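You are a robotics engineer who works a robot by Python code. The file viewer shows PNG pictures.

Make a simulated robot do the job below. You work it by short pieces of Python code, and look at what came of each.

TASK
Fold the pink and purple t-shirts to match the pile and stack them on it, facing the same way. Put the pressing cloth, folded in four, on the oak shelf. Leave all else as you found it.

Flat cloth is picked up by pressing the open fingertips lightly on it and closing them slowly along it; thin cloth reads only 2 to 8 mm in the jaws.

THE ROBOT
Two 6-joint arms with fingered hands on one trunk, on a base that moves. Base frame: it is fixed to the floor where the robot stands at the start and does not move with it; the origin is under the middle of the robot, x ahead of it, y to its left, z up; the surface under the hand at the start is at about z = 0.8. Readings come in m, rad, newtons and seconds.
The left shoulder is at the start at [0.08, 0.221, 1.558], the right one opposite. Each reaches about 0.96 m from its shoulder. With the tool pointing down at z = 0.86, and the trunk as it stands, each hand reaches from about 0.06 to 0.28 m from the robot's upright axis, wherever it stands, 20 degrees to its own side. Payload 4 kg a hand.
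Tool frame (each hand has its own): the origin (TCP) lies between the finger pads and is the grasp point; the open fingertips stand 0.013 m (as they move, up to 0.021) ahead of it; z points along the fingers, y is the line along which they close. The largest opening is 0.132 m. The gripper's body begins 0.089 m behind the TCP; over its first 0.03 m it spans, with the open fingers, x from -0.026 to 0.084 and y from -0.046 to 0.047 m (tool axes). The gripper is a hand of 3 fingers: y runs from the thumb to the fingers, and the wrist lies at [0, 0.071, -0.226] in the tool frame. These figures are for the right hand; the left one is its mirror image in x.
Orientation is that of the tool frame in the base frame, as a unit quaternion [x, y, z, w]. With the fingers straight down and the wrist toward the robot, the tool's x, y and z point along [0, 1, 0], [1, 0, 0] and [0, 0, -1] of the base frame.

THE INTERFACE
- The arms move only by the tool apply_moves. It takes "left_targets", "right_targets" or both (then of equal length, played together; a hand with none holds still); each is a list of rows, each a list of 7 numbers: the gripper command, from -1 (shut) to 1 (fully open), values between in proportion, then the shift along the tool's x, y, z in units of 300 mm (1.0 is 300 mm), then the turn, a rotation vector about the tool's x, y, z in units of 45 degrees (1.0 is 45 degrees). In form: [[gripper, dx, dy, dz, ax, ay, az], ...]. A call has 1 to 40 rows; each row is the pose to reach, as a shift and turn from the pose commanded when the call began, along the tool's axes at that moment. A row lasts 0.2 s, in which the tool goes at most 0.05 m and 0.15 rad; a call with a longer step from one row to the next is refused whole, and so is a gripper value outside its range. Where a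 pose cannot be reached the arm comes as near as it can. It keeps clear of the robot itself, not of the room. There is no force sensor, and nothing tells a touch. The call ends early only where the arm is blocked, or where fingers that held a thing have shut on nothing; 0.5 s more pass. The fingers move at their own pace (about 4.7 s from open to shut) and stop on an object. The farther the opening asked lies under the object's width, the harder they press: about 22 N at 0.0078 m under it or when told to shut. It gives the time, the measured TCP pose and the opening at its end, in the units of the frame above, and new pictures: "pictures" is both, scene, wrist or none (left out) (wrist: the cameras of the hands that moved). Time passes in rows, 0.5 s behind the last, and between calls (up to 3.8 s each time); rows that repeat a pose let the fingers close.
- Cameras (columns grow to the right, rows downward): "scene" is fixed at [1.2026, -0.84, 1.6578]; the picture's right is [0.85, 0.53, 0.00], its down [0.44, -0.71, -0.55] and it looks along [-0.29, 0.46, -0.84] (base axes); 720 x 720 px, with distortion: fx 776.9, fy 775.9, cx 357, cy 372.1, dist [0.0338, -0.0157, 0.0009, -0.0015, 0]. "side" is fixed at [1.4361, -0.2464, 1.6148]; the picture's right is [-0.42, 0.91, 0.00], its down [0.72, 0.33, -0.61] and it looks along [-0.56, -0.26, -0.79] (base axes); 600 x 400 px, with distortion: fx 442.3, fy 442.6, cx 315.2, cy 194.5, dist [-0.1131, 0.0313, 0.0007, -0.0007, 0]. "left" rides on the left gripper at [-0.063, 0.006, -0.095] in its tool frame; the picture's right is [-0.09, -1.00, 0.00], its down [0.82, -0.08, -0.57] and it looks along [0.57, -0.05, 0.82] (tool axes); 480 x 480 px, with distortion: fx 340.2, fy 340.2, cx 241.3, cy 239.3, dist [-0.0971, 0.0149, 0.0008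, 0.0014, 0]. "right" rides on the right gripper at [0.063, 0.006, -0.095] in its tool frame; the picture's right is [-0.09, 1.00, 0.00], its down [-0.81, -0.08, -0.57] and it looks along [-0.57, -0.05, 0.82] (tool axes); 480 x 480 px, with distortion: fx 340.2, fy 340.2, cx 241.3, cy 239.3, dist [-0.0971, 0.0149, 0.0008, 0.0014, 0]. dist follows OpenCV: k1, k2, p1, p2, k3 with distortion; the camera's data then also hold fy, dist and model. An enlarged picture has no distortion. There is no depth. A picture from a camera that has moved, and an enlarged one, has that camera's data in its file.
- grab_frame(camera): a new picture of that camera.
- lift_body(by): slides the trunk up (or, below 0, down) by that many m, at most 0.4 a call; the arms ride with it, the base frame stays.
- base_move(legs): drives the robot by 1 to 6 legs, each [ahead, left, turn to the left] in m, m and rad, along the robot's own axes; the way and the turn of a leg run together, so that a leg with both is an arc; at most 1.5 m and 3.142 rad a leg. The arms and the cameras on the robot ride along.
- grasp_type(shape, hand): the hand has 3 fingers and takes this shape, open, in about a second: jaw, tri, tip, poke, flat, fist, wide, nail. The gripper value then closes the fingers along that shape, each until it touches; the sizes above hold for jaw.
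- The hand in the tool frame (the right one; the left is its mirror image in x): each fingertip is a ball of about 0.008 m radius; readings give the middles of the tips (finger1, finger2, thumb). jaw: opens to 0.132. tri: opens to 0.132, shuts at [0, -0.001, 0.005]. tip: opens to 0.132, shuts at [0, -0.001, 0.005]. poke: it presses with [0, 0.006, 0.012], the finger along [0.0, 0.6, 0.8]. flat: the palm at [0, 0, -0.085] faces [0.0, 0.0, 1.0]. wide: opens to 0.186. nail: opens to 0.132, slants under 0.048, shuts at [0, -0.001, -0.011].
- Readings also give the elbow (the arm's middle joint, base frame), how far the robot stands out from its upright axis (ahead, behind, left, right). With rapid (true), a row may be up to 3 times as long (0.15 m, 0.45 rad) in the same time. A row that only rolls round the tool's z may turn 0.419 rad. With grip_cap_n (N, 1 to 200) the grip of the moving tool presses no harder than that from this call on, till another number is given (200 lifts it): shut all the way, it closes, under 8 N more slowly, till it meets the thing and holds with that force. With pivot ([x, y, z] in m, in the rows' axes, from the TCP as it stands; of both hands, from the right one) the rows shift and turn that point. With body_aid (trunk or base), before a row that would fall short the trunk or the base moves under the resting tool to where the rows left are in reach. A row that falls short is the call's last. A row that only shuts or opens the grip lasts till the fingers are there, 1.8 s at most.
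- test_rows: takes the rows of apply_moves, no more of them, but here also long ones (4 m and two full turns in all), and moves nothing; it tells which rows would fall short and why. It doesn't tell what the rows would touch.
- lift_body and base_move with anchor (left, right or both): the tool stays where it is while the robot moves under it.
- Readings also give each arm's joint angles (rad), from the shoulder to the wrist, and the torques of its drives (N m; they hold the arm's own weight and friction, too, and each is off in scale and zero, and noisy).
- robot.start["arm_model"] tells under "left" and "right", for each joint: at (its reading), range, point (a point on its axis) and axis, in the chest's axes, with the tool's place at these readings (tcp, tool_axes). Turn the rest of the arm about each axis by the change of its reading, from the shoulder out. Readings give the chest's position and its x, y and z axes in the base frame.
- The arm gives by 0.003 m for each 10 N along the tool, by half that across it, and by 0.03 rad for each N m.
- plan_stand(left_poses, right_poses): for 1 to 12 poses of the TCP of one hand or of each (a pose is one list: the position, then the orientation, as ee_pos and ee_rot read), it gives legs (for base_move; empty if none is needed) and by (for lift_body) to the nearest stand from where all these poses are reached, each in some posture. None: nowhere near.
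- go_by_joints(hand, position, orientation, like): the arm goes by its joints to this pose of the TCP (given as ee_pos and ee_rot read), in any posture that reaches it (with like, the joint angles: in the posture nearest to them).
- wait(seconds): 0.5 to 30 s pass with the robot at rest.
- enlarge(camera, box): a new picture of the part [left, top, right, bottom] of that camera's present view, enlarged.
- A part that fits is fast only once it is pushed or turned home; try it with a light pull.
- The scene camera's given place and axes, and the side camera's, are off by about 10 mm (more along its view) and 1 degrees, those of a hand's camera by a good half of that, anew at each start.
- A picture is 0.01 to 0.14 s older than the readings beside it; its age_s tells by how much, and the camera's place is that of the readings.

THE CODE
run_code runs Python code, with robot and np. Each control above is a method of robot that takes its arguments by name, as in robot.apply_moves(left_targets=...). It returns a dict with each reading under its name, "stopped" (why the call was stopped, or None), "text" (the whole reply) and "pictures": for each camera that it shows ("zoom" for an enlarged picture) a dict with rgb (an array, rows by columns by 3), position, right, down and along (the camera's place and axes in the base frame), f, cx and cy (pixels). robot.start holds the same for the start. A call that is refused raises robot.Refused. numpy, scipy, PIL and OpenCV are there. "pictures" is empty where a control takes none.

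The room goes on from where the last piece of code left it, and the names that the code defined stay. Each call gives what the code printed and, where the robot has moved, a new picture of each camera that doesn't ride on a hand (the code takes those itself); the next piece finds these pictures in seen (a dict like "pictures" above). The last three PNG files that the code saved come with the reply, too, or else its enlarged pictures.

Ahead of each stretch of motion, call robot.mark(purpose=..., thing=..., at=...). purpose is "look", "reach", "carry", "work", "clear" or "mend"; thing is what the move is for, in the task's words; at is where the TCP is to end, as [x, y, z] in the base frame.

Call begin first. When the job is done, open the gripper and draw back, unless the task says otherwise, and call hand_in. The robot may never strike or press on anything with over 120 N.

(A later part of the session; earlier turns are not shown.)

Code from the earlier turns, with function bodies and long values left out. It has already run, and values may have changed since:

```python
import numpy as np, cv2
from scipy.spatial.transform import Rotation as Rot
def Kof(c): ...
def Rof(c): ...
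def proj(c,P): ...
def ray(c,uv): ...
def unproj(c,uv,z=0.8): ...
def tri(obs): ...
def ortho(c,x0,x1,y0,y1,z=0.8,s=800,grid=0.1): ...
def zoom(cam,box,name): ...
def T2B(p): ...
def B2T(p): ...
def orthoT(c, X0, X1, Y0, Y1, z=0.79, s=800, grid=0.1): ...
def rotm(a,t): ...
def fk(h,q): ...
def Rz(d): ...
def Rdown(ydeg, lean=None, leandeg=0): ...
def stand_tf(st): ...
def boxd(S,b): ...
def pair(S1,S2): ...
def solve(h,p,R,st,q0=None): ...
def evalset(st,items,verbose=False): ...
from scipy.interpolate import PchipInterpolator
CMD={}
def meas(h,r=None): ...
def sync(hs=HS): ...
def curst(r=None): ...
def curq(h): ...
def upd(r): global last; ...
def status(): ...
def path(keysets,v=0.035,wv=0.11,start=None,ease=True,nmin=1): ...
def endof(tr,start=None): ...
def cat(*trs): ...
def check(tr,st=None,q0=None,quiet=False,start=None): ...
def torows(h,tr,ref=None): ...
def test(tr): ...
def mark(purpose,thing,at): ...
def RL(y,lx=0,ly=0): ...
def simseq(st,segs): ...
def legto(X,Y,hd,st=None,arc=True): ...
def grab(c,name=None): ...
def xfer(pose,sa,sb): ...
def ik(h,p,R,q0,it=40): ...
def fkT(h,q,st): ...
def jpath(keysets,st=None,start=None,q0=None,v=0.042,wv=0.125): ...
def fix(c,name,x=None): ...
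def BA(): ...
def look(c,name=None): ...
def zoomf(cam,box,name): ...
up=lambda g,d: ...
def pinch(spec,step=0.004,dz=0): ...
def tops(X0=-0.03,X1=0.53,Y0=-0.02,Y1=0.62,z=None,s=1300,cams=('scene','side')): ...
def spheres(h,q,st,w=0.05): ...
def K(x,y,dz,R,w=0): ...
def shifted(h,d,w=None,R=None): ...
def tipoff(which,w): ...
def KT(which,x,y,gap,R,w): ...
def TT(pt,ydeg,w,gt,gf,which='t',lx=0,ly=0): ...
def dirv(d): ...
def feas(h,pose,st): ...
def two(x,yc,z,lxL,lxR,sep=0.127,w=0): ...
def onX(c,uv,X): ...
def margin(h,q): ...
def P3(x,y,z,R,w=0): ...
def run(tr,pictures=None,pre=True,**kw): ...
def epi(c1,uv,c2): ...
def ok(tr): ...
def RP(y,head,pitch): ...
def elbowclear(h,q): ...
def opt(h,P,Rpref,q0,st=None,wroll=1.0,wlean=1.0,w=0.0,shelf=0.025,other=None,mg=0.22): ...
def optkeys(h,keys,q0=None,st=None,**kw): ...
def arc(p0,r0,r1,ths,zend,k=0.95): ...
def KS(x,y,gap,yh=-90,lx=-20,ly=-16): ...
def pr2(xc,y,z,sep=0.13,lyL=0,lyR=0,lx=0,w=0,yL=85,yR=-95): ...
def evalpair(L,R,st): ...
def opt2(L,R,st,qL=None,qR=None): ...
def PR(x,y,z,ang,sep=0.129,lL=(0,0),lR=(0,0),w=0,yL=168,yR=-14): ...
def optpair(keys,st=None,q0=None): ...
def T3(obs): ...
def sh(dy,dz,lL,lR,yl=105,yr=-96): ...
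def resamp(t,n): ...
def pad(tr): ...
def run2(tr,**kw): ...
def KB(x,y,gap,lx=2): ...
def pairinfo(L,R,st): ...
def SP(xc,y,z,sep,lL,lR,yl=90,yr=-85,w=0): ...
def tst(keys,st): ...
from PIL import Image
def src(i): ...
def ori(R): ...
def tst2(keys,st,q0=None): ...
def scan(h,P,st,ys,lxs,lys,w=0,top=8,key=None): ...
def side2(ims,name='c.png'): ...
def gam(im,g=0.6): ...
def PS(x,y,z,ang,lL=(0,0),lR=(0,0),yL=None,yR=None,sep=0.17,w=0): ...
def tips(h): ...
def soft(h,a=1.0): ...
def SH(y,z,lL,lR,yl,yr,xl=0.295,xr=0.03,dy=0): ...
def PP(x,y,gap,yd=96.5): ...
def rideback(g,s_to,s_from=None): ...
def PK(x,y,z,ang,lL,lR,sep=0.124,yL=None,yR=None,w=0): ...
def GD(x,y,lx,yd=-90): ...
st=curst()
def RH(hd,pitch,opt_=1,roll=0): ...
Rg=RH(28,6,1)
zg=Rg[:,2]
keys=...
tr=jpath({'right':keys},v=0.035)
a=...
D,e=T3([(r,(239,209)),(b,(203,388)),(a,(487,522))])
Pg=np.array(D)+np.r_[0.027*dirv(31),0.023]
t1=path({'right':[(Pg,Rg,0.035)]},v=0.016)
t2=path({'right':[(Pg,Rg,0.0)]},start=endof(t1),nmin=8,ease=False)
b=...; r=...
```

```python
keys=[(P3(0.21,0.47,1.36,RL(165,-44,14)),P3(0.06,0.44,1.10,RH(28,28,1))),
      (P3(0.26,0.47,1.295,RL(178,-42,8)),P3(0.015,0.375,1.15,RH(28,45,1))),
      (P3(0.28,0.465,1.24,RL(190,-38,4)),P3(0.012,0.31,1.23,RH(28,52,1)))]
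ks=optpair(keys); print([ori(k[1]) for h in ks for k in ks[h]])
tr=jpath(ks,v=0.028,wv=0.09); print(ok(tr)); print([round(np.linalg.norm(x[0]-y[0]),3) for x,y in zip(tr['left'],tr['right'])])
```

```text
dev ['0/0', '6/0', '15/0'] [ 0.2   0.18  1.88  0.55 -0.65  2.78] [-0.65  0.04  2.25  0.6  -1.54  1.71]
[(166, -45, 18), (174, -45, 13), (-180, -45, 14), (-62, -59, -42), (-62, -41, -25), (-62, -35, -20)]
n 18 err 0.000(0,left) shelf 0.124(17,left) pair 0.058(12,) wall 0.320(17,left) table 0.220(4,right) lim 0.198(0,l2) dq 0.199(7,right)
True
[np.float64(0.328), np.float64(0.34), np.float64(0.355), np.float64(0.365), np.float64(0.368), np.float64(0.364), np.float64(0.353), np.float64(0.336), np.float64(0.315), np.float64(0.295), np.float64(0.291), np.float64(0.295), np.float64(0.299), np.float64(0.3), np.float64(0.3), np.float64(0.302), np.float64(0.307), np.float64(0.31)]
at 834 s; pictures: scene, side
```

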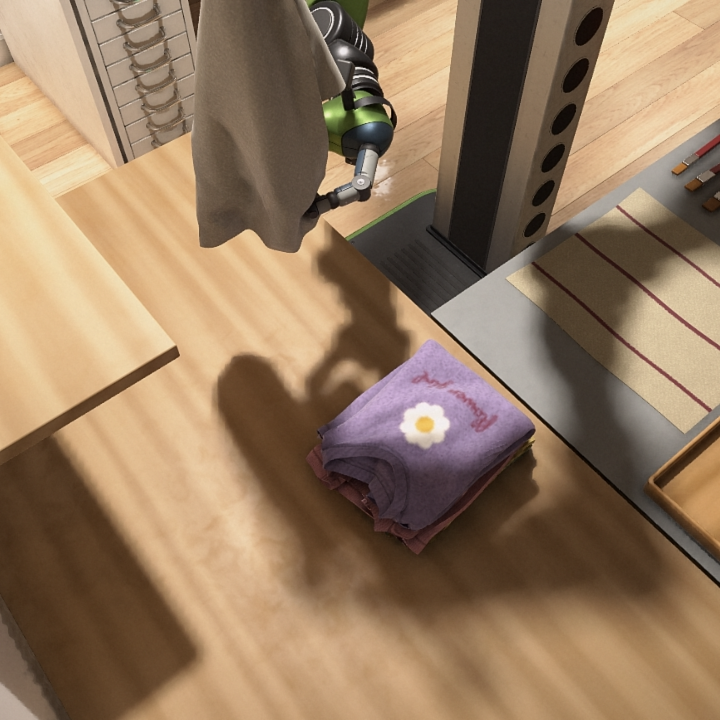

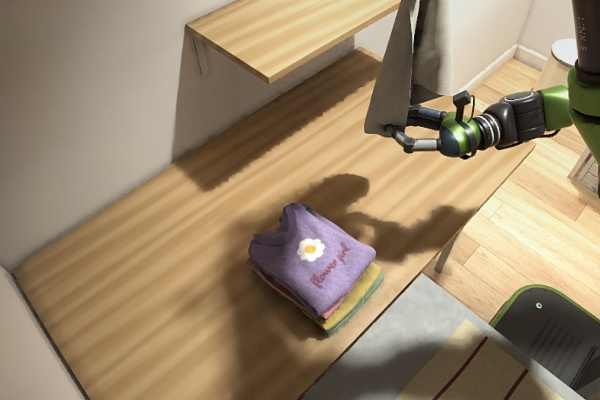

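```python
tr=path(ks,v=0.022,wv=0.07); print([round(float(np.linalg.norm(x[0]-y[0])),3) for x,y in zip(tr['left'],tr['right'])])
if ok(tr):
    mark('work','pressing cloth, open it out',tuple(ks['right'][-1][0])); run(tr); status()
    l=look('left'); r=look('right'); side2([Image.fromarray(x['rgb']) for x in (l,r)])
```

```text
[0.323, 0.319, 0.314, 0.309, 0.305, 0.303, 0.301, 0.3, 0.299, 0.3, 0.3, 0.299, 0.299, 0.302, 0.305, 0.309, 0.31]
n 17 err 0.000(15,left) shelf 0.124(16,left) pair 0.057(10,) wall 0.320(16,left) table 0.253(0,right) lim 0.203(0,l2) dq 0.396(2,right)
left pos [0.2802 0.4642 1.2394] err [ 0.2 -0.8 -0.6] rot err 0.2 w 0.0065 q [ 0.21  0.18  1.88  0.56 -0.66  2.78]
right pos [0.0134 0.31   1.2296] err [ 1.4 -0.  -0.4] rot err 0.2 w 0.005 q [-0.66  0.05  2.24  0.58 -1.54  1.71]
stand [-0.423  0.199 -0.122  1.582] t 837.7
at 838 s; pictures: scene, side, c.png
```

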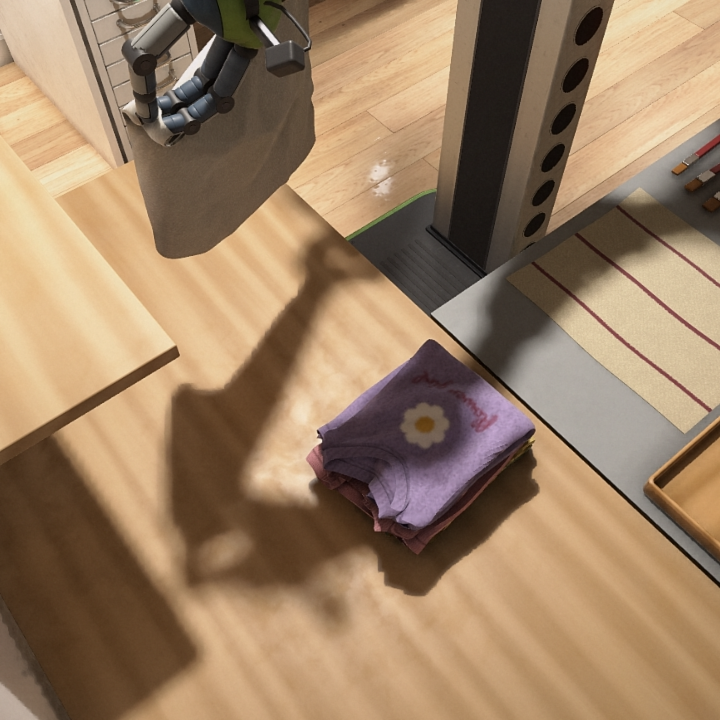

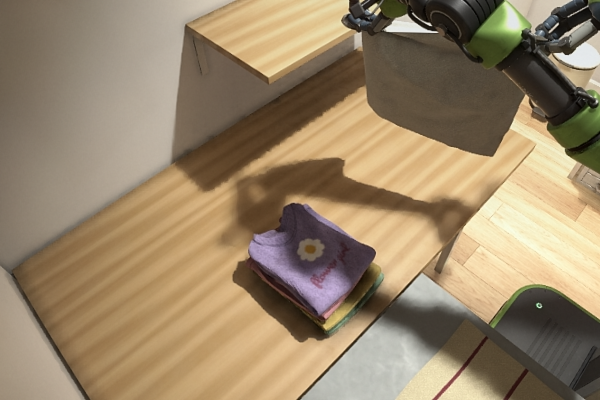

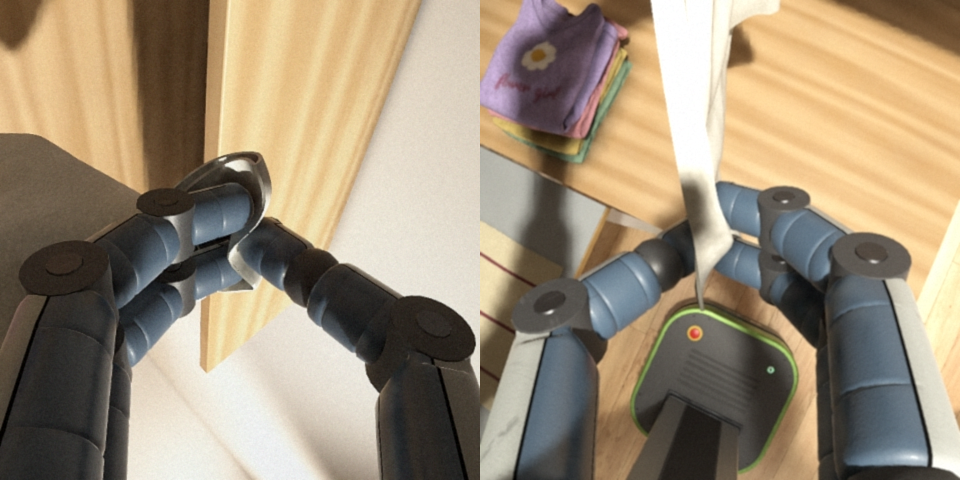

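```python
a=zoomf('scene',[90,0,370,280],'a.png'); b=zoomf('side',[330,0,580,170],'b.png'); r=look('right'); l=look('left'); side2([Image.fromarray(x['rgb']) for x in (l,r)])
```

```text
at 839 s; pictures: a.png, b.png, c.png
```

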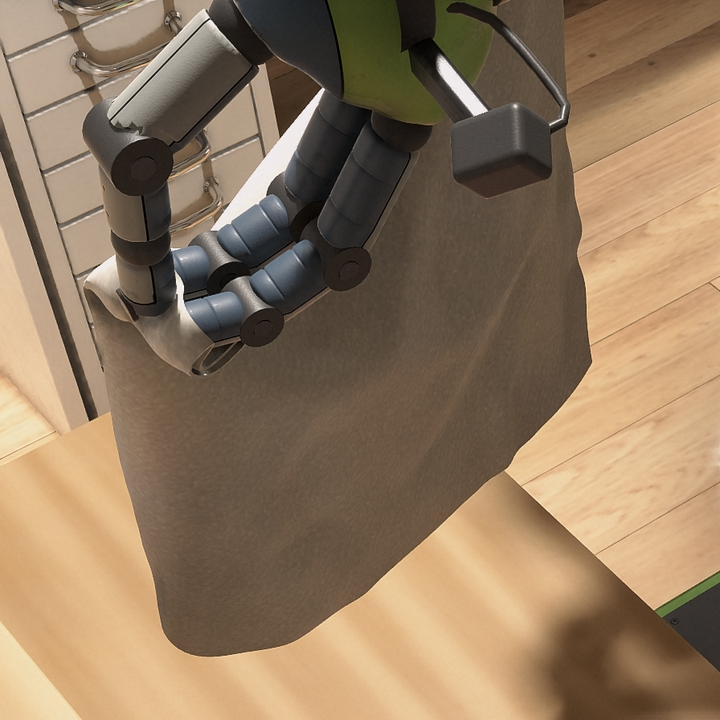

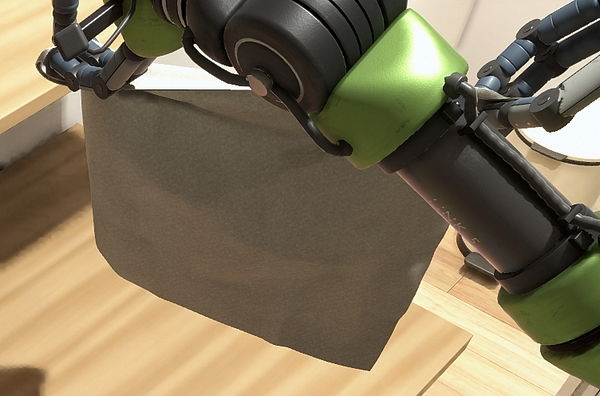

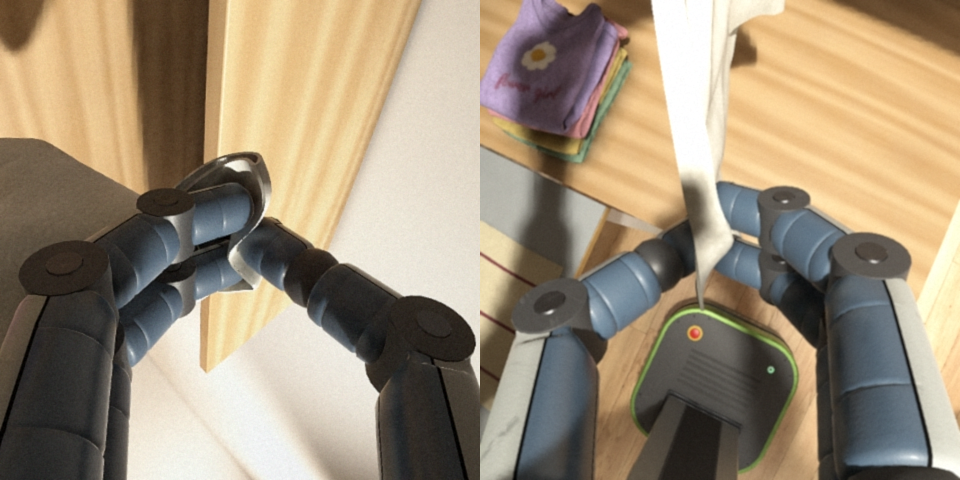

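```python
print('B',T3([(a,(591,361)),(b,(369,371))]))
keys=[(P3(0.275,0.45,1.19,RL(180,-36,12)),P3(0.05,0.31,1.295,RL(-90,-45,-18))),
      (P3(0.245,0.435,1.115,RL(175,-24,12)),P3(0.115,0.32,1.345,RL(-128,-48,-22)))]
ks=optpair(keys); print([ori(k[1]) for h in ks for k in ks[h]])
t1=path(ks,v=0.026,wv=0.10); print([round(float(np.linalg.norm(x[0]-y[0])),3) for x,y in zip(t1['left'],t1['right'])]); q,_=check(t1)
e=endof(t1)
t2=path({'left':[(e['left'][0]+np.array([0,0.005,0.005]),e['left'][1],0.036)]},start=e,nmin=7,ease=False)
kl=optkeys('left',[P3(0.235,0.49,1.15,RL(165,-28,10),0.05),P3(0.13,0.545,1.15,RL(125,-42,10),0.06)],q0=q['left'])
t3=path({'left':kl},start=endof(t2,e),v=0.035); check(cat(t2,t3),q0=q)
```

```text
B ([0.0101, 0.3212, 0.9676], [0.0011, 0.0011])
dev ['4/0', '2/0'] [ 0.16  0.16  1.7   0.52 -0.8   2.78] [-0.68  0.13  2.23  0.08 -0.8   2.71]
[(-180, -38, 17), (175, -25, 14), (-83, -46, -23), (-115, -50, -29)]
[0.308, 0.302, 0.296, 0.291, 0.287, 0.285, 0.284, 0.282, 0.282, 0.282, 0.283, 0.285, 0.287, 0.288]
n 14 err 0.000(0,left) shelf 0.082(12,left) pair 0.073(2,) wall 0.319(3,left) table 0.304(13,left) lim 0.216(9,l5) dq 0.113(11,right)
left dev [0, 0] q [ 0.63 -0.02  1.91  1.26 -1.41  1.46]
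n 18 err 0.000(11,left) shelf 0.079(6,left) pair 0.114(0,) wall 0.333(6,left) table 0.304(0,left) lim 0.220(0,l5) dq 0.173(10,left)
at 839 s; pictures: none, as the robot has not moved
```

```python
if ok(t1):
    run(t1); mark('clear','pressing cloth, first corner',tuple(kl[-1][0])); run(cat(t2,t3)); status()
    l=look('left'); r=look('right'); side2([Image.fromarray(x['rgb']) for x in (l,r)])
```

```text
n 14 err 0.000(0,left) shelf 0.082(12,left) pair 0.073(2,) wall 0.319(3,left) table 0.304(13,left) lim 0.216(9,l5) dq 0.113(11,right)
left pos [0.1309 0.5446 1.1498] err [ 0.9 -0.4 -0.2] rot err 0.1 w 0.059 q [ 0.64 -0.02  1.91  1.27 -1.42  1.46]
right pos [0.1162 0.3204 1.3444] err [ 1.2  0.4 -0.6] rot err 0.3 w 0.0042 q [-0.69  0.14  2.22  0.07 -0.8   2.72]
stand [-0.423  0.199 -0.122  1.582] t 847.5
at 848 s; pictures: scene, side, c.png
```

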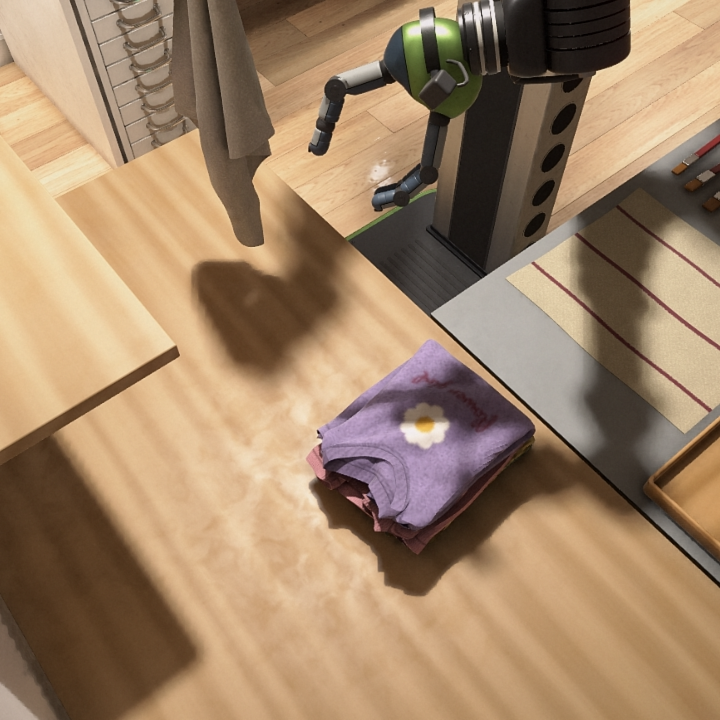

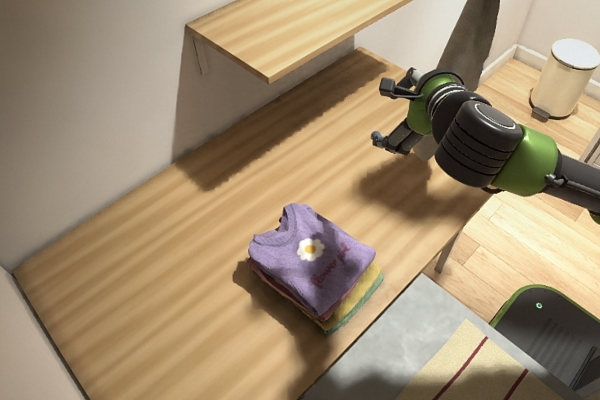

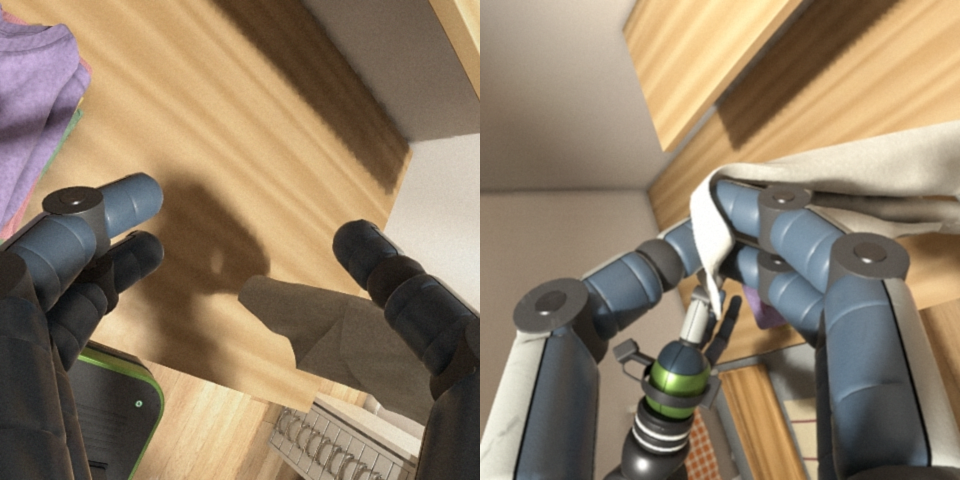

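```python
a=zoomf('scene',[100,0,370,270],'a.png'); b=zoomf('side',[370,0,550,170],'b.png'); l=look('left'); r=look('right'); side2([gam(Image.fromarray(x['rgb']),0.7) for x in (l,r)])
```

```text
at 852 s; pictures: a.png, b.png, c.png
```

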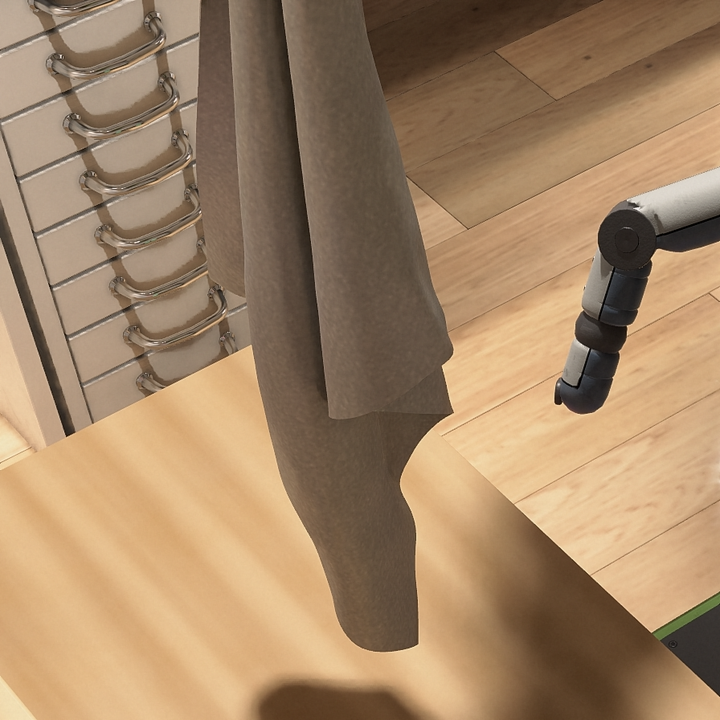

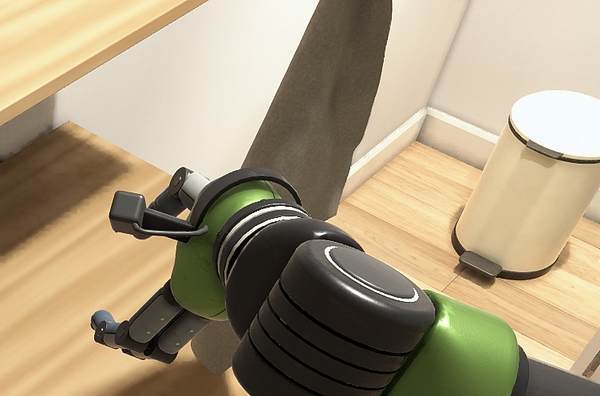

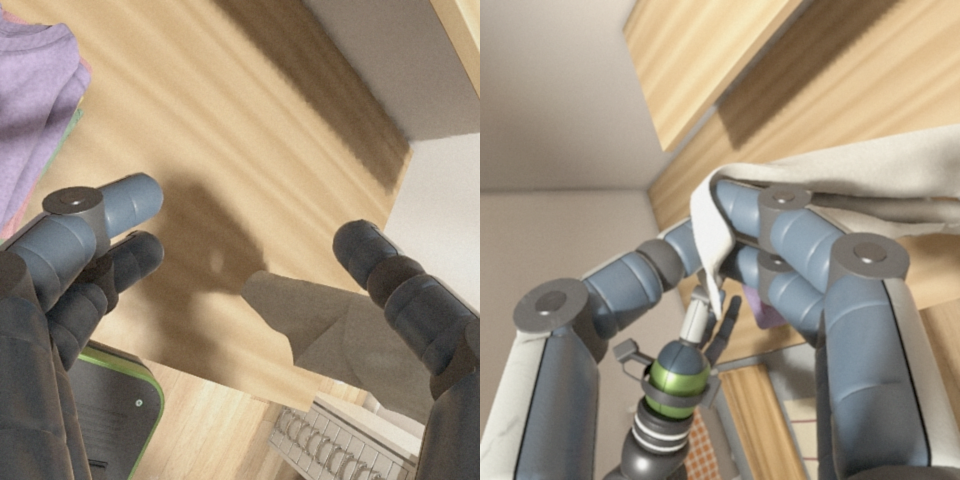

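```python
zl=zoomf('left',[220,250,460,440],'l.png'); gam(Image.fromarray(zl['rgb']),0.6).save('l.png')
print('B',T3([(a,(452,355)),(b,(337,215))]),T3([(a,(452,355)),(l,(320,379))]),'fold',T3([(a,(330,418)),(l,(350,320))]),'A?',T3([(a,(453,413)),(l,(295,366))]),'C',T3([(a,(400,650)),(l,(246,283))]))
for z in (1.05,1.08,1.11): 
    p=unproj(a,np.array([[452,355]]),z); print(z,B2T(p).round(3),proj(l,p).round(),proj(b,p).round(),proj(zl,p).round())
```

```text
B ([0.0942, 0.3245, 1.0668], [0.031, 0.031]) ([0.0869, 0.3233, 1.0276], [0.0035, 0.0035]) fold ([0.1522, 0.3202, 1.0278], [0.0057, 0.0057]) A? ([0.0844, 0.3132, 0.9842], [0.0028, 0.0028]) C ([0.1473, 0.3416, 0.8812], [0.0011, 0.0011])
1.05 [[0.104 0.351 1.05 ]] [[325. 361.]] [[281. 269.]] [[201. 260.]]
1.08 [[0.122 0.382 1.08 ]] [[341. 343.]] [[250. 249.]] [[231. 225.]]
1.11 [[0.141 0.412 1.11 ]] [[363. 318.]] [[218. 227.]] [[271. 178.]]
at 852 s; pictures: l.png
```

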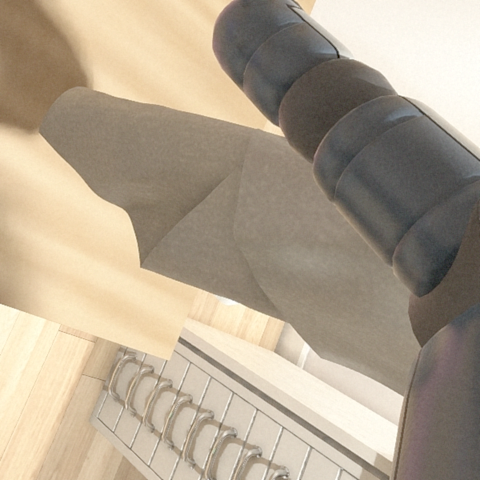

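```python
b=zoomf('side',[440,40,530,120],'b.png'); gam(Image.fromarray(b['rgb']),0.7).save('b.png')
zl=zoomf('left',[280,300,420,420],'l.png'); 
im=np.array(zl['rgb']).astype(float); lo,hi=np.percentile(im,2),np.percentile(im,60); Image.fromarray(np.clip((im-lo)/(hi-lo)*230,0,255).astype(np.uint8)).save('l.png')
```

```text
at 852 s; pictures: b.png, l.png
```

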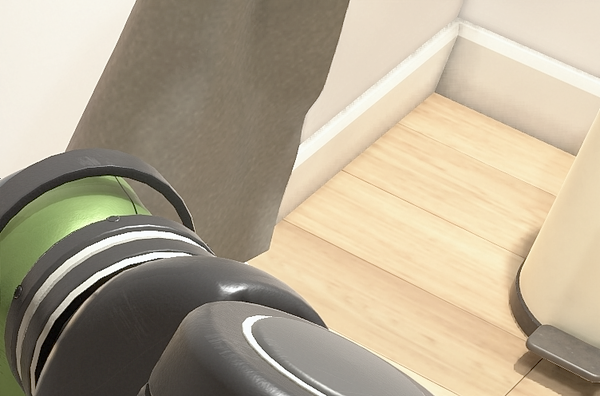

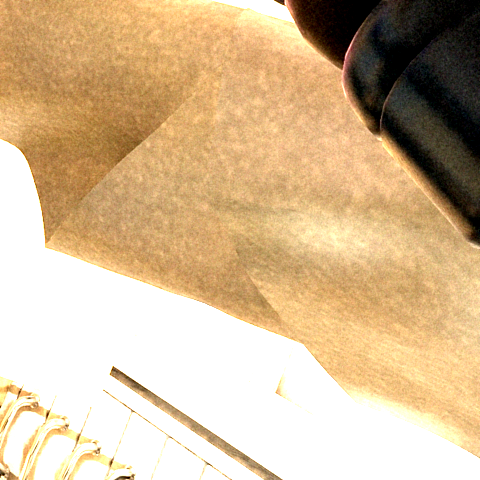

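```python
print('B',T3([(b,(268,250)),(zl,(345,390))]),'bend',T3([(a,(452,355)),(zl,(222,215))]),'fold',T3([(a,(330,418)),(zl,(222,50))]),'A',T3([(a,(453,413)),(zl,(47,246))]))
st=curst(); q=curq('left')
for hd in (-60,-40,-20,0):
    for pitch in (5,20):
        R=RH(hd,pitch,2); P=np.array([0.08,0.34,1.10]); qq,e=solve('left',P,R,st,q); print(hd,pitch,round(e,4),qq.round(2),int(1000*pair(spheres('left',qq,st,0.05),spheres('right',curq('right'),st,0))),int(1000*elbowclear('left',qq)))
```

```text
B ([0.0907, 0.3003, 1.0863], [0.0001, 0.0001]) bend ([0.1175, 0.3743, 1.0787], [0.0046, 0.0046]) fold ([0.1607, 0.3372, 1.0376], [0.0006, 0.0006]) A ([0.0847, 0.3138, 0.9839], [0.0022, 0.0022])
-60 5 0.0251 [ 0.35  0.04  1.37  1.41 -2.01 -0.16] 159 150
-60 20 0.0253 [ 0.32  0.02  1.55  1.27 -2.01  0.09] 131 142
-40 5 0.0 [ 0.38 -0.14  1.57  1.47 -1.76 -0.1 ] 163 98
-40 20 0.0 [ 0.34 -0.15  1.74  1.3  -1.77  0.21] 132 96
-20 5 0.0 [ 0.26 -0.33  1.73  1.55 -1.3  -0.1 ] 156 69
-20 20 0.0 [ 0.23 -0.33  1.9   1.29 -1.32  0.3 ] 126 72
0 5 0.0 [-0.05 -0.45  1.81  1.73 -0.66 -0.2 ] 149 98
0 20 0.0001 [-0.05 -0.45  1.98  1.2  -0.71  0.49] 119 98
at 852 s; pictures: none, as the robot has not moved
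```

```python
def RTop(hd,pitch,roll=0):
    "thumb on top; roll>0 turns the thumb toward the tool's left"
    z=np.r_[np.cos(np.radians(pitch))*dirv(hd),-np.sin(np.radians(pitch))]; x=np.r_[dirv(hd-90),0]; y=np.cross(z,x)
    return np.c_[x,y,z]@rotm([0,0,1],np.radians(-roll))
R0=CMD['right'][1]; print(R0.round(2),ori(R0), RTop(26,37,25).round(2))
qr=curq('right')
for Y in (0.10,0.2,0.3):
    out=[]
    for hd in (0,-20,-40):
        for pitch in (35,50):
            R=RTop(hd,pitch); qq,e=solve('right',np.array([0.14,Y,1.34]),R,st,qr); out.append('%d/%d:%s'%(hd,pitch,('%.2f'%margin('right',qq)+str(qq[3:].round(1))) if e<1e-3 else 'X'))
    print(Y,out)
for Y in (0.12,0.22,0.32):
    out=[]
    for hd in (0,15,30,45):
        R=RH(hd,10,2); qq,e=solve('left',np.array([0.11,Y,1.10]),R,st,curq('left')); out.append('%d:%s'%(hd,('%.2f e%d'%(margin('left',qq),1000*elbowclear('left',qq))+str(qq.round(1))) if e<1e-3 else 'X'))
    print(Y,out)
```

```text
[[ 0.62 -0.3   0.72]
 [-0.69 -0.64  0.33]
 [ 0.37 -0.71 -0.6 ]] (-115, -50, -29) [[ 0.63 -0.3   0.72]
 [-0.7  -0.62  0.35]
 [ 0.34 -0.72 -0.6 ]]
0.1 ['0/35:X', '0/50:X', '-20/35:X', '-20/50:X', '-40/35:X', '-40/50:X']
0.2 ['0/35:X', '0/50:X', '-20/35:X', '-20/50:X', '-40/35:X', '-40/50:X']
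0.3 ['0/35:X', '0/50:X', '-20/35:X', '-20/50:X', '-40/35:X', '-40/50:X']
0.12 ['0:0.71 e112[-0.8 -0.1  1.6  2.2  0.1 -0.5]', '15:X', '30:X', '45:X']
0.22 ['0:0.81 e127[-0.5 -0.3  1.8  1.4 -0.2  0.3]', '15:0.86 e126[-0.7 -0.2  1.7  1.7  0.3 -0. ]', '30:X', '45:X']
0.32 ['0:0.75 e105[-0.1 -0.4  1.8  1.5 -0.6  0.1]', '15:0.76 e128[-0.4 -0.4  1.8  1.3 -0.1  0.4]', '30:X', '45:X']
at 852 s; pictures: none, as the robot has not moved
```

```python
def allsol(h,P,R,st,n=14):
    rs=np.random.RandomState(0); out=[]
    for i in range(n):
        q0=np.array([-0.3,0.1,1.7,rs.uniform(-2.6,2.6),rs.uniform(-1.6,1.6),rs.uniform(-2.7,2.7)]); q,e=solve(h,np.array(P,float),R,st,q0)
        if e<1e-3 and all(np.abs(q-o).max()>0.1 for o in out): out.append(q)
    return out
for Y in (0.15,0.3):
    for hd in (10,-15,-40):
        for pitch in (25,45):
            print(Y,hd,pitch,[q.round(1).tolist() for q in allsol('right',(0.14,Y,1.34),RTop(hd,pitch),st)])
for hd in (30,45,60): print('L',hd,[q.round(1).tolist() for q in allsol('left',(0.11,0.32,1.10),RH(hd,10,2),st)],[q.round(1).tolist() for q in allsol('left',(0.11,0.45,1.10),RH(hd,10,2),st)])
```

```text
0.15 10 25 [[-0.5, -0.1, 2.3, 2.4, 0.4, 0.6], [-0.5, -0.1, 2.3, -0.7, -0.4, -2.5]]
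0.15 10 45 [[-0.4, 0.1, 2.4, 2.8, 1.0, 0.2], [-0.5, 0.1, 2.4, -0.3, -1.0, -2.9]]
0.15 -15 25 [[-0.7, 0.0, 2.2, 1.7, 1.0, 1.0], [-0.7, 0.0, 2.2, -1.5, -1.0, -2.1]]
0.15 -15 45 [[-0.7, 0.2, 2.2, 2.1, 1.2, 0.6], [-0.7, 0.2, 2.2, -1.0, -1.2, -2.5]]
0.15 -40 25 [[-0.8, 0.3, 1.9, 1.4, 1.4, 1.1], [-0.8, 0.3, 1.9, -1.8, -1.4, -2.1]]
0.15 -40 45 [[-0.8, 0.4, 2.0, 1.7, 1.5, 0.8], [-0.8, 0.4, 2.0, -1.4, -1.5, -2.3]]
0.3 10 25 [[-0.8, 0.1, 2.1, 1.9, 0.7, 0.9], [-0.8, 0.1, 2.1, -1.2, -0.7, -2.2]]
0.3 10 45 [[-0.8, 0.3, 2.1, 2.4, 1.0, 0.5], [-0.8, 0.3, 2.1, -0.7, -1.0, -2.7]]
0.3 -15 25 [[-1.0, 0.3, 1.8, 1.5, 1.2, 1.1], [-1.0, 0.3, 1.8, -1.6, -1.2, -2.0]]
0.3 -15 45 [[-0.9, 0.4, 1.9, 1.9, 1.3, 0.8], [-0.9, 0.4, 1.9, -1.2, -1.3, -2.3]]
0.3 -40 25 [[-1.0, 0.6, 1.4, 1.3, 1.6, 1.2], [-1.0, 0.6, 1.4, -1.9, -1.6, -2.0]]
0.3 -40 45 [[-1.0, 0.6, 1.5, 1.6, 1.7, 1.0], [-1.0, 0.6, 1.5, -1.5, -1.7, -2.1]]
L 30 [[-0.6, -0.3, 1.7, 1.7, 0.4, 0.1]] [[-0.1, -0.4, 1.8, 1.5, -0.1, 0.2], [-0.1, -0.4, 1.8, -1.6, 0.1, -3.0]]
L 45 [[-0.7, -0.1, 1.6, 1.7, 0.8, 0.1]] [[-0.3, -0.3, 1.8, 1.7, 0.4, 0.1]]
L 60 [[-0.7, 0.0, 1.5, 1.7, 1.1, 0.1], [-0.7, 0.0, 1.5, -1.5, -1.1, -3.0]] [[-0.4, -0.2, 1.7, 1.7, 0.8, 0.1]]
at 852 s; pictures: none, as the robot has not moved
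```

```python
Bc=np.array([0.091,0.300,1.086]); Rg=RH(70,8,2); Pg=Bc+np.r_[0.022*dirv(85),0.022]+np.r_[0.008*dirv(160),0]; zg=Rg[:,2]
keys=[P3(0.0,0.49,1.14,RH(0,25,2),0.05),P3(-0.025,0.34,1.125,RH(35,12,2),0.045),(Pg-0.085*zg+np.array([-0.008,0,0]),Rg,0.04)]
qs=[]; q=curq('left')
for k,q0 in zip(keys,[None,[-0.1,-0.5,2.0,1.5,-0.1,0.2],[-0.7,-0.1,1.7,1.7,1.0,0.1]]):
    sol=allsol('left',k[0],k[1],st); print([s.round(2).tolist() for s in sol],[int(1000*elbowclear('left',s)) for s in sol])
```

```text
[[0.79, -0.5, 2.18, 1.24, -1.57, 0.41], [0.79, -0.5, 2.18, -1.91, 1.57, -2.73]] [-12, -12]
[[-0.99, -0.54, 2.02, 1.71, 0.89, 0.12]] [225]
[[-0.97, 0.17, 1.31, 1.67, 1.48, 0.17], [-0.97, 0.17, 1.31, -1.47, -1.48, -2.97]] [84, 84]
at 852 s; pictures: none, as the robot has not moved
```

```python
def qpath(h,qs,ws,st=None,v=0.04,wv=0.12,dq=0.2,last=None):
    st=st or curst(); Q=np.array(qs); T=np.r_[0,np.cumsum(np.maximum(np.linalg.norm(np.diff(Q,axis=0),axis=1),0.05))]; sp=PchipInterpolator(T,Q)
    tt=np.linspace(0,T[-1],150); F=[fkT(h,q,st) for q in sp(tt)]
    c=np.r_[0,np.cumsum([max(np.linalg.norm(F[i][0]-F[i-1][0])/v,Rot.from_matrix(F[i][1]@F[i-1][1].T).magnitude()/wv,np.abs(sp(tt[i])-sp(tt[i-1])).max()/dq)+1e-6 for i in range(1,150)])]
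    N=int(np.ceil(c[-1]+2)); u=np.arange(1,N+1)/N; a=min(0.45,2.0/N); s=np.where(u<a,u*u/(2*a),np.where(u>1-a,1-a-(1-u)**2/(2*a),u-a/2))/(1-a)
    t=np.interp(s*c[-1],c,tt); out=[(*fkT(h,sp(x),st),float(np.interp(x,T,ws))) for x in t]
    if last is not None: out[-1]=last
    return out,sp(t)
keys=[P3(0.05,0.48,1.135,RH(8,25,2),0.05),P3(0.005,0.35,1.125,RH(32,12,2),0.045),(Pg-0.085*zg+np.array([-0.008,0,0]),Rg,0.04)]
qs=[solve('left',CMD['left'][0],CMD['left'][1],st,curq('left'))[0]]
for k in keys:
    sol=[s for s in allsol('left',k[0],k[1],st,20) if s[3]>0]; qs.append(sol[0]); print(sol[0].round(2),int(1000*elbowclear('left',sol[0])))
rows,Q=qpath('left',qs,[0.06]+[k[2] for k in keys],last=keys[-1]); tr={'left':rows}
print([g[0].round(3).tolist() for g in rows[::2]]); print([int(1000*elbowclear('left',q)) for q in Q]); print(ok(tr))
```

```text
[ 0.51 -0.47  2.15  1.16 -1.18  0.56] 25
[-0.8  -0.54  2.02  1.72  0.65  0.07] 206
[-0.97  0.17  1.31  1.67  1.48  0.17] 84
[[0.126, 0.544, 1.147], [0.098, 0.53, 1.129], [0.069, 0.507, 1.123], [0.05, 0.484, 1.13], [0.067, 0.454, 1.159], [0.081, 0.392, 1.192], [0.07, 0.346, 1.194], [0.044, 0.326, 1.166], [0.009, 0.344, 1.129], [-0.001, 0.361, 1.103], [0.023, 0.311, 1.092], [0.046, 0.253, 1.115]]
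[128, 109, 85, 63, 45, 33, 25, 27, 41, 63, 87, 112, 136, 159, 178, 194, 204, 205, 188, 154, 117, 91, 84, 84]
n 24 err 0.000(13,left) shelf 0.215(0,left) pair 0.027(23,) wall 0.467(0,left) table 0.269(20,left) lim 0.414(7,l2) dq 0.199(14,left)
left hand would fall short: row 8, 9, 10, 11, 12, 13, 14, 15, 16, 17, 18, 19, 20, 21, 22, 23, 24 (row 8: the arm would meet the robot's body; short by 0.012 m and 0.105 rad; another posture of the arm reaches the last pose; with body_aid the robot looks for a place from which the rows are in reach)
left fingertips at the last pose, as now bent (base frame): [[0.692, -0.159, 1.13], [0.691, -0.157, 
False
at 852 s; pictures: scene, side
```

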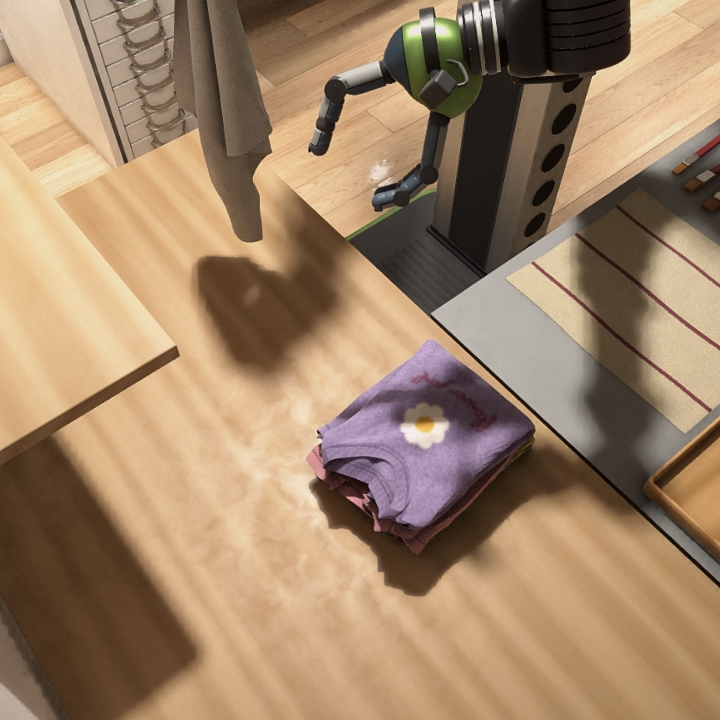

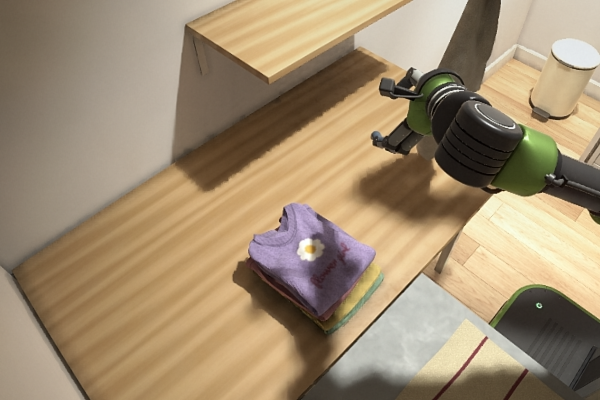

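```python
sh=np.array([0.105,0.07,0.0]); gR=(CMD['right'][0]+sh,CMD['right'][1],0); qr,e=solve('right',gR[0],gR[1],st,curq('right')); print(qr.round(2),e)
Bc2=Bc+sh; Pg=Bc2+np.r_[0.022*dirv(85),0.022]+np.r_[0.008*dirv(160),0]
keys=[P3(0.105,0.50,1.135,RH(8,28,2),0.05),P3(0.095,0.44,1.125,RH(22,18,2),0.048),P3(0.10,0.37,1.12,RH(42,11,2),0.045),(Pg-0.085*zg+np.array([-0.008,0,0]),Rg,0.04)]
qs=[solve('left',CMD['left'][0],CMD['left'][1],st,curq('left'))[0]]
for k in keys:
    sol=[s for s in allsol('left',k[0],k[1],st,20) if s[3]>0]; qs.append(sol[0]); print(sol[0].round(2),int(1000*elbowclear('left',sol[0])))
rows,Q=qpath('left',qs,[0.06]+[k[2] for k in keys],last=keys[-1])
trR=path({'right':[gR]},nmin=11)
tr=pad({'left':rows,'right':trR['right']})
print([g[0].round(3).tolist() for g in rows[::2]]); print([int(1000*elbowclear('left',q)) for q in Q]); print(ok(tr))
```

```text
[-0.65  0.41  1.81  0.13 -0.67  2.67] 1.72617347477994e-07
[ 0.47 -0.3   2.06  1.08 -1.21  0.71] 59
[ 0.02 -0.45  2.03  0.93 -0.44  0.8 ] 89
[-0.56 -0.28  1.82  1.79  0.6  -0.04] 128
[-0.69  0.23  1.23  1.65  1.2   0.16] 120
[[0.129, 0.545, 1.149], [0.123, 0.543, 1.145], [0.118, 0.534, 1.146], [0.111, 0.514, 1.145], [0.096, 0.471, 1.111], [0.093, 0.447, 1.117], [0.104, 0.413, 1.157], [0.107, 0.384, 1.167], [0.102, 0.369, 1.129], [0.107, 0.364, 1.103], [0.139, 0.331, 1.104], [0.154, 0.316, 1.12]]
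[132, 123, 111, 100, 89, 78, 66, 57, 60, 69, 81, 95, 110, 122, 130, 133, 131, 125, 113, 105, 107, 116, 120]
n 23 err 0.000(13,left) shelf 0.156(22,left) pair 0.036(22,) wall 0.392(10,right) table 0.275(19,left) lim 0.291(0,r5) dq 0.226(14,left)
True
at 852 s; pictures: scene, side
```

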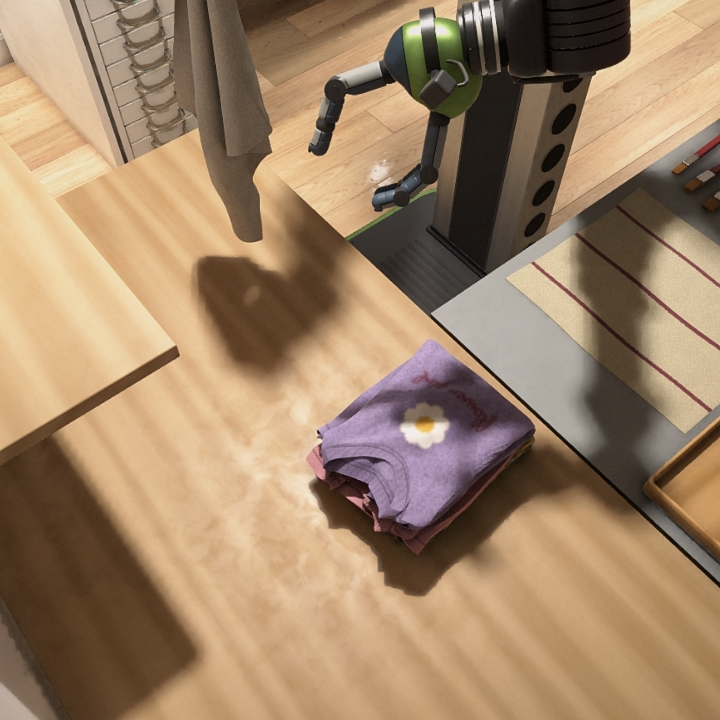

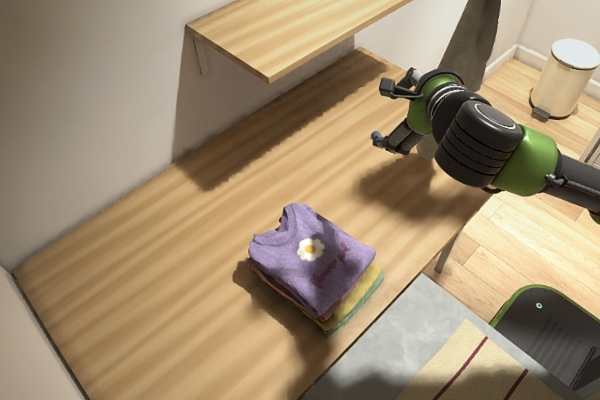

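```python
keys=[P3(0.105,0.50,1.135,RH(8,22,2),0.05),P3(0.095,0.44,1.125,RH(22,12,2),0.048),P3(0.105,0.37,1.12,RH(42,13,2),0.045),(Pg-0.085*zg+np.array([-0.008,0,0]),Rg,0.04)]
qs=[solve('left',CMD['left'][0],CMD['left'][1],st,curq('left'))[0]]
for k in keys:
    sol=[s for s in allsol('left',k[0],k[1],st,20) if s[3]>0]; qs.append(sol[0]); print(sol[0].round(2),int(1000*elbowclear('left',sol[0])))
rows,Q=qpath('left',qs,[0.06]+[k[2] for k in keys],last=keys[-1])
tr=pad({'left':rows,'right':trR['right']})
print([g[0].round(3).tolist() for g in rows[::2]])
if ok(tr):
    mark('reach','pressing cloth, corner of the short edge',tuple(Pg)); run2(tr); status(); l=look('left','l.png')
```

```text
[ 0.48 -0.32  2.02  1.18 -1.14  0.54] 53
[ 0.01 -0.46  1.97  1.25 -0.35  0.42] 90
[-0.55 -0.27  1.83  1.88  0.59 -0.11] 126
[-0.69  0.23  1.23  1.65  1.2   0.16] 120
[[0.129, 0.545, 1.148], [0.122, 0.543, 1.141], [0.116, 0.534, 1.139], [0.111, 0.516, 1.139], [0.102, 0.475, 1.125], [0.096, 0.448, 1.121], [0.098, 0.425, 1.139], [0.105, 0.39, 1.139], [0.106, 0.369, 1.117], [0.126, 0.343, 1.099], [0.15, 0.318, 1.115]]
n 22 err 0.000(0,right) shelf 0.156(21,left) pair 0.036(21,) wall 0.392(10,right) table 0.280(18,left) lim 0.291(0,r5) dq 0.200(8,left)
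left pos [0.1549 0.3155 1.1189] err [ 1.3 -0.  -0.9] rot err 0.2 w 0.0403 q [-0.67  0.22  1.25  1.65  1.19  0.16]
right pos [0.2206 0.3898 1.3443] err [ 0.6 -0.2 -0.7] rot err 0.1 w 0.0042 q [-0.67  0.42  1.81  0.12 -0.67  2.67]
stand [-0.423  0.199 -0.122  1.582] t 857.7
at 858 s; pictures: scene, side, l.png
```

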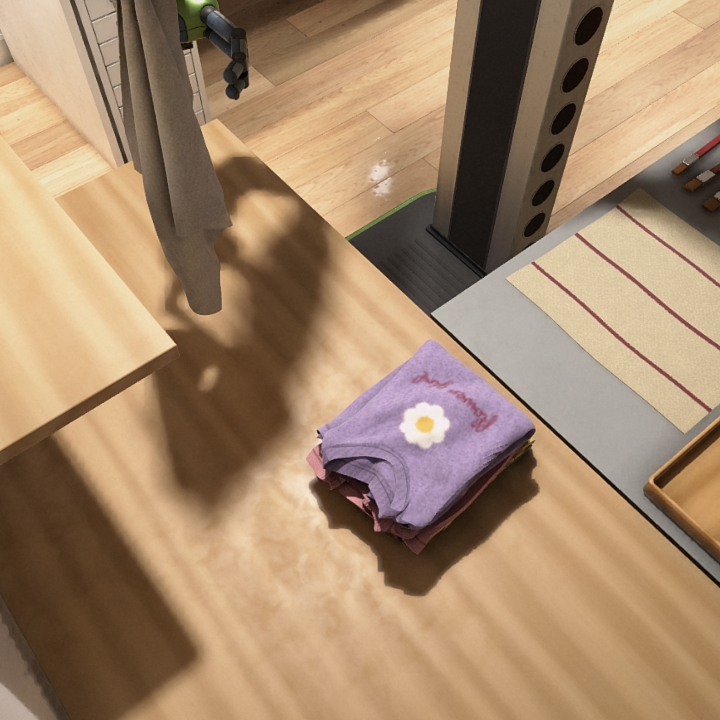

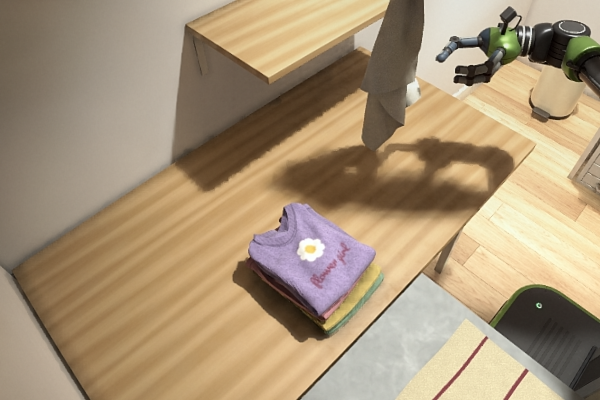

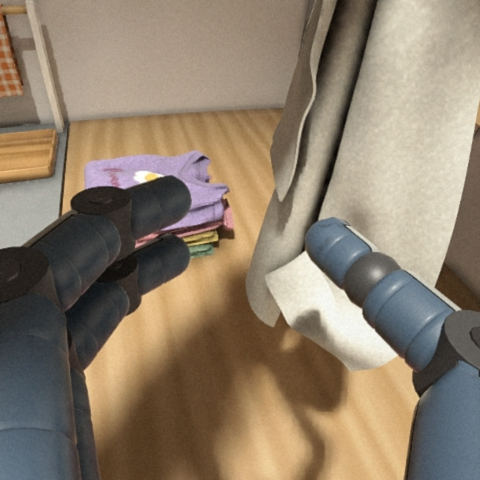

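```python
l=look('left','l.png'); a=zoomf('scene',[60,60,330,330],'a.png'); b=zoomf('side',[330,0,510,160],'b.png'); gam(Image.fromarray(b['rgb']),0.7).save('b.png')
```

```text
at 862 s; pictures: l.png, a.png, b.png
```

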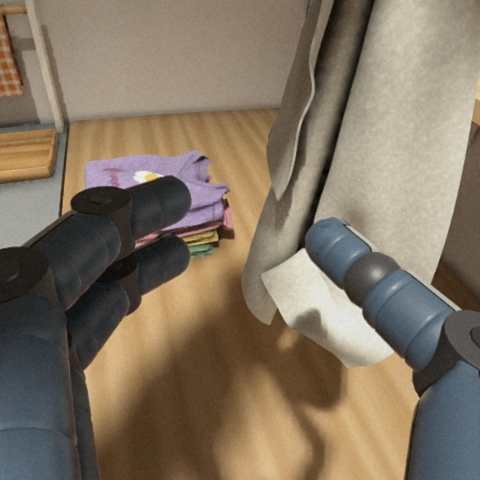

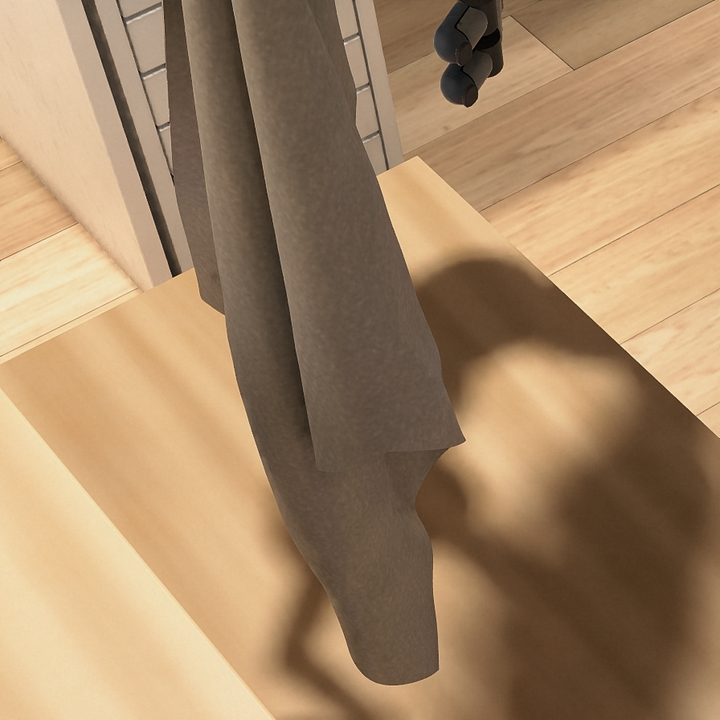

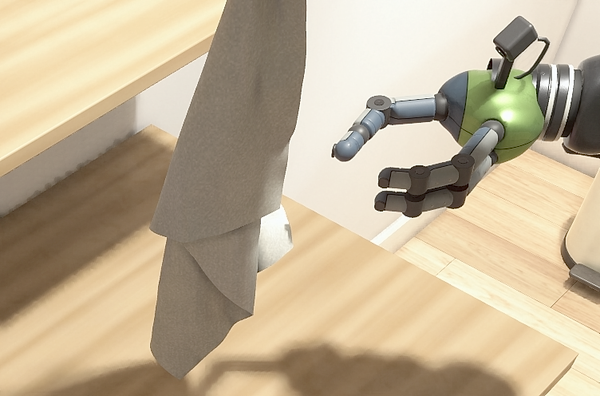

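```python
print('B',T3([(l,(279,203)),(b,(279,207))]),T3([(l,(279,203)),(a,(465,439))]))
for uv in [(252,315),(257,272),(293,247)]: print('A',uv,T3([(l,(262,273)),(b,uv)]))
print(T3([(l,(262,273)),(a,(465,439))]),T3([(b,(252,315)),(a,(465,439))]),T3([(b,(279,207)),(a,(465,439))]))
print('bulge',T3([(l,(357,367)),(b,(293,247))]),T3([(l,(357,367)),(a,(201,297))]))
print(B2T(l['position']).round(3))
zl=zoomf('left',[220,20,420,300],'l.png')
```

```text
B ([0.1956, 0.3719, 1.0876], [0.0003, 0.0003]) ([0.2202, 0.4319, 1.04], [0.0091, 0.0091])
A (252, 315) ([0.1973, 0.395, 0.9938], [0.0111, 0.0111])
A (257, 272) ([0.1988, 0.3791, 1.0205], [0.0012, 0.0012])
A (293, 247) ([0.1842, 0.3579, 1.0464], [0.0016, 0.0016])
([0.2008, 0.398, 0.9995], [0.0068, 0.0068]) ([0.1892, 0.3906, 0.9859], [0.0007, 0.0007]) ([0.202, 0.4036, 1.0626], [0.0407, 0.0407])
bulge ([0.2228, 0.3015, 1.0017], [0.0118, 0.0118]) ([0.2378, 0.2904, 1.0226], [0.0143, 0.0143])
[0.118 0.24  1.199]
at 862 s; pictures: l.png
```

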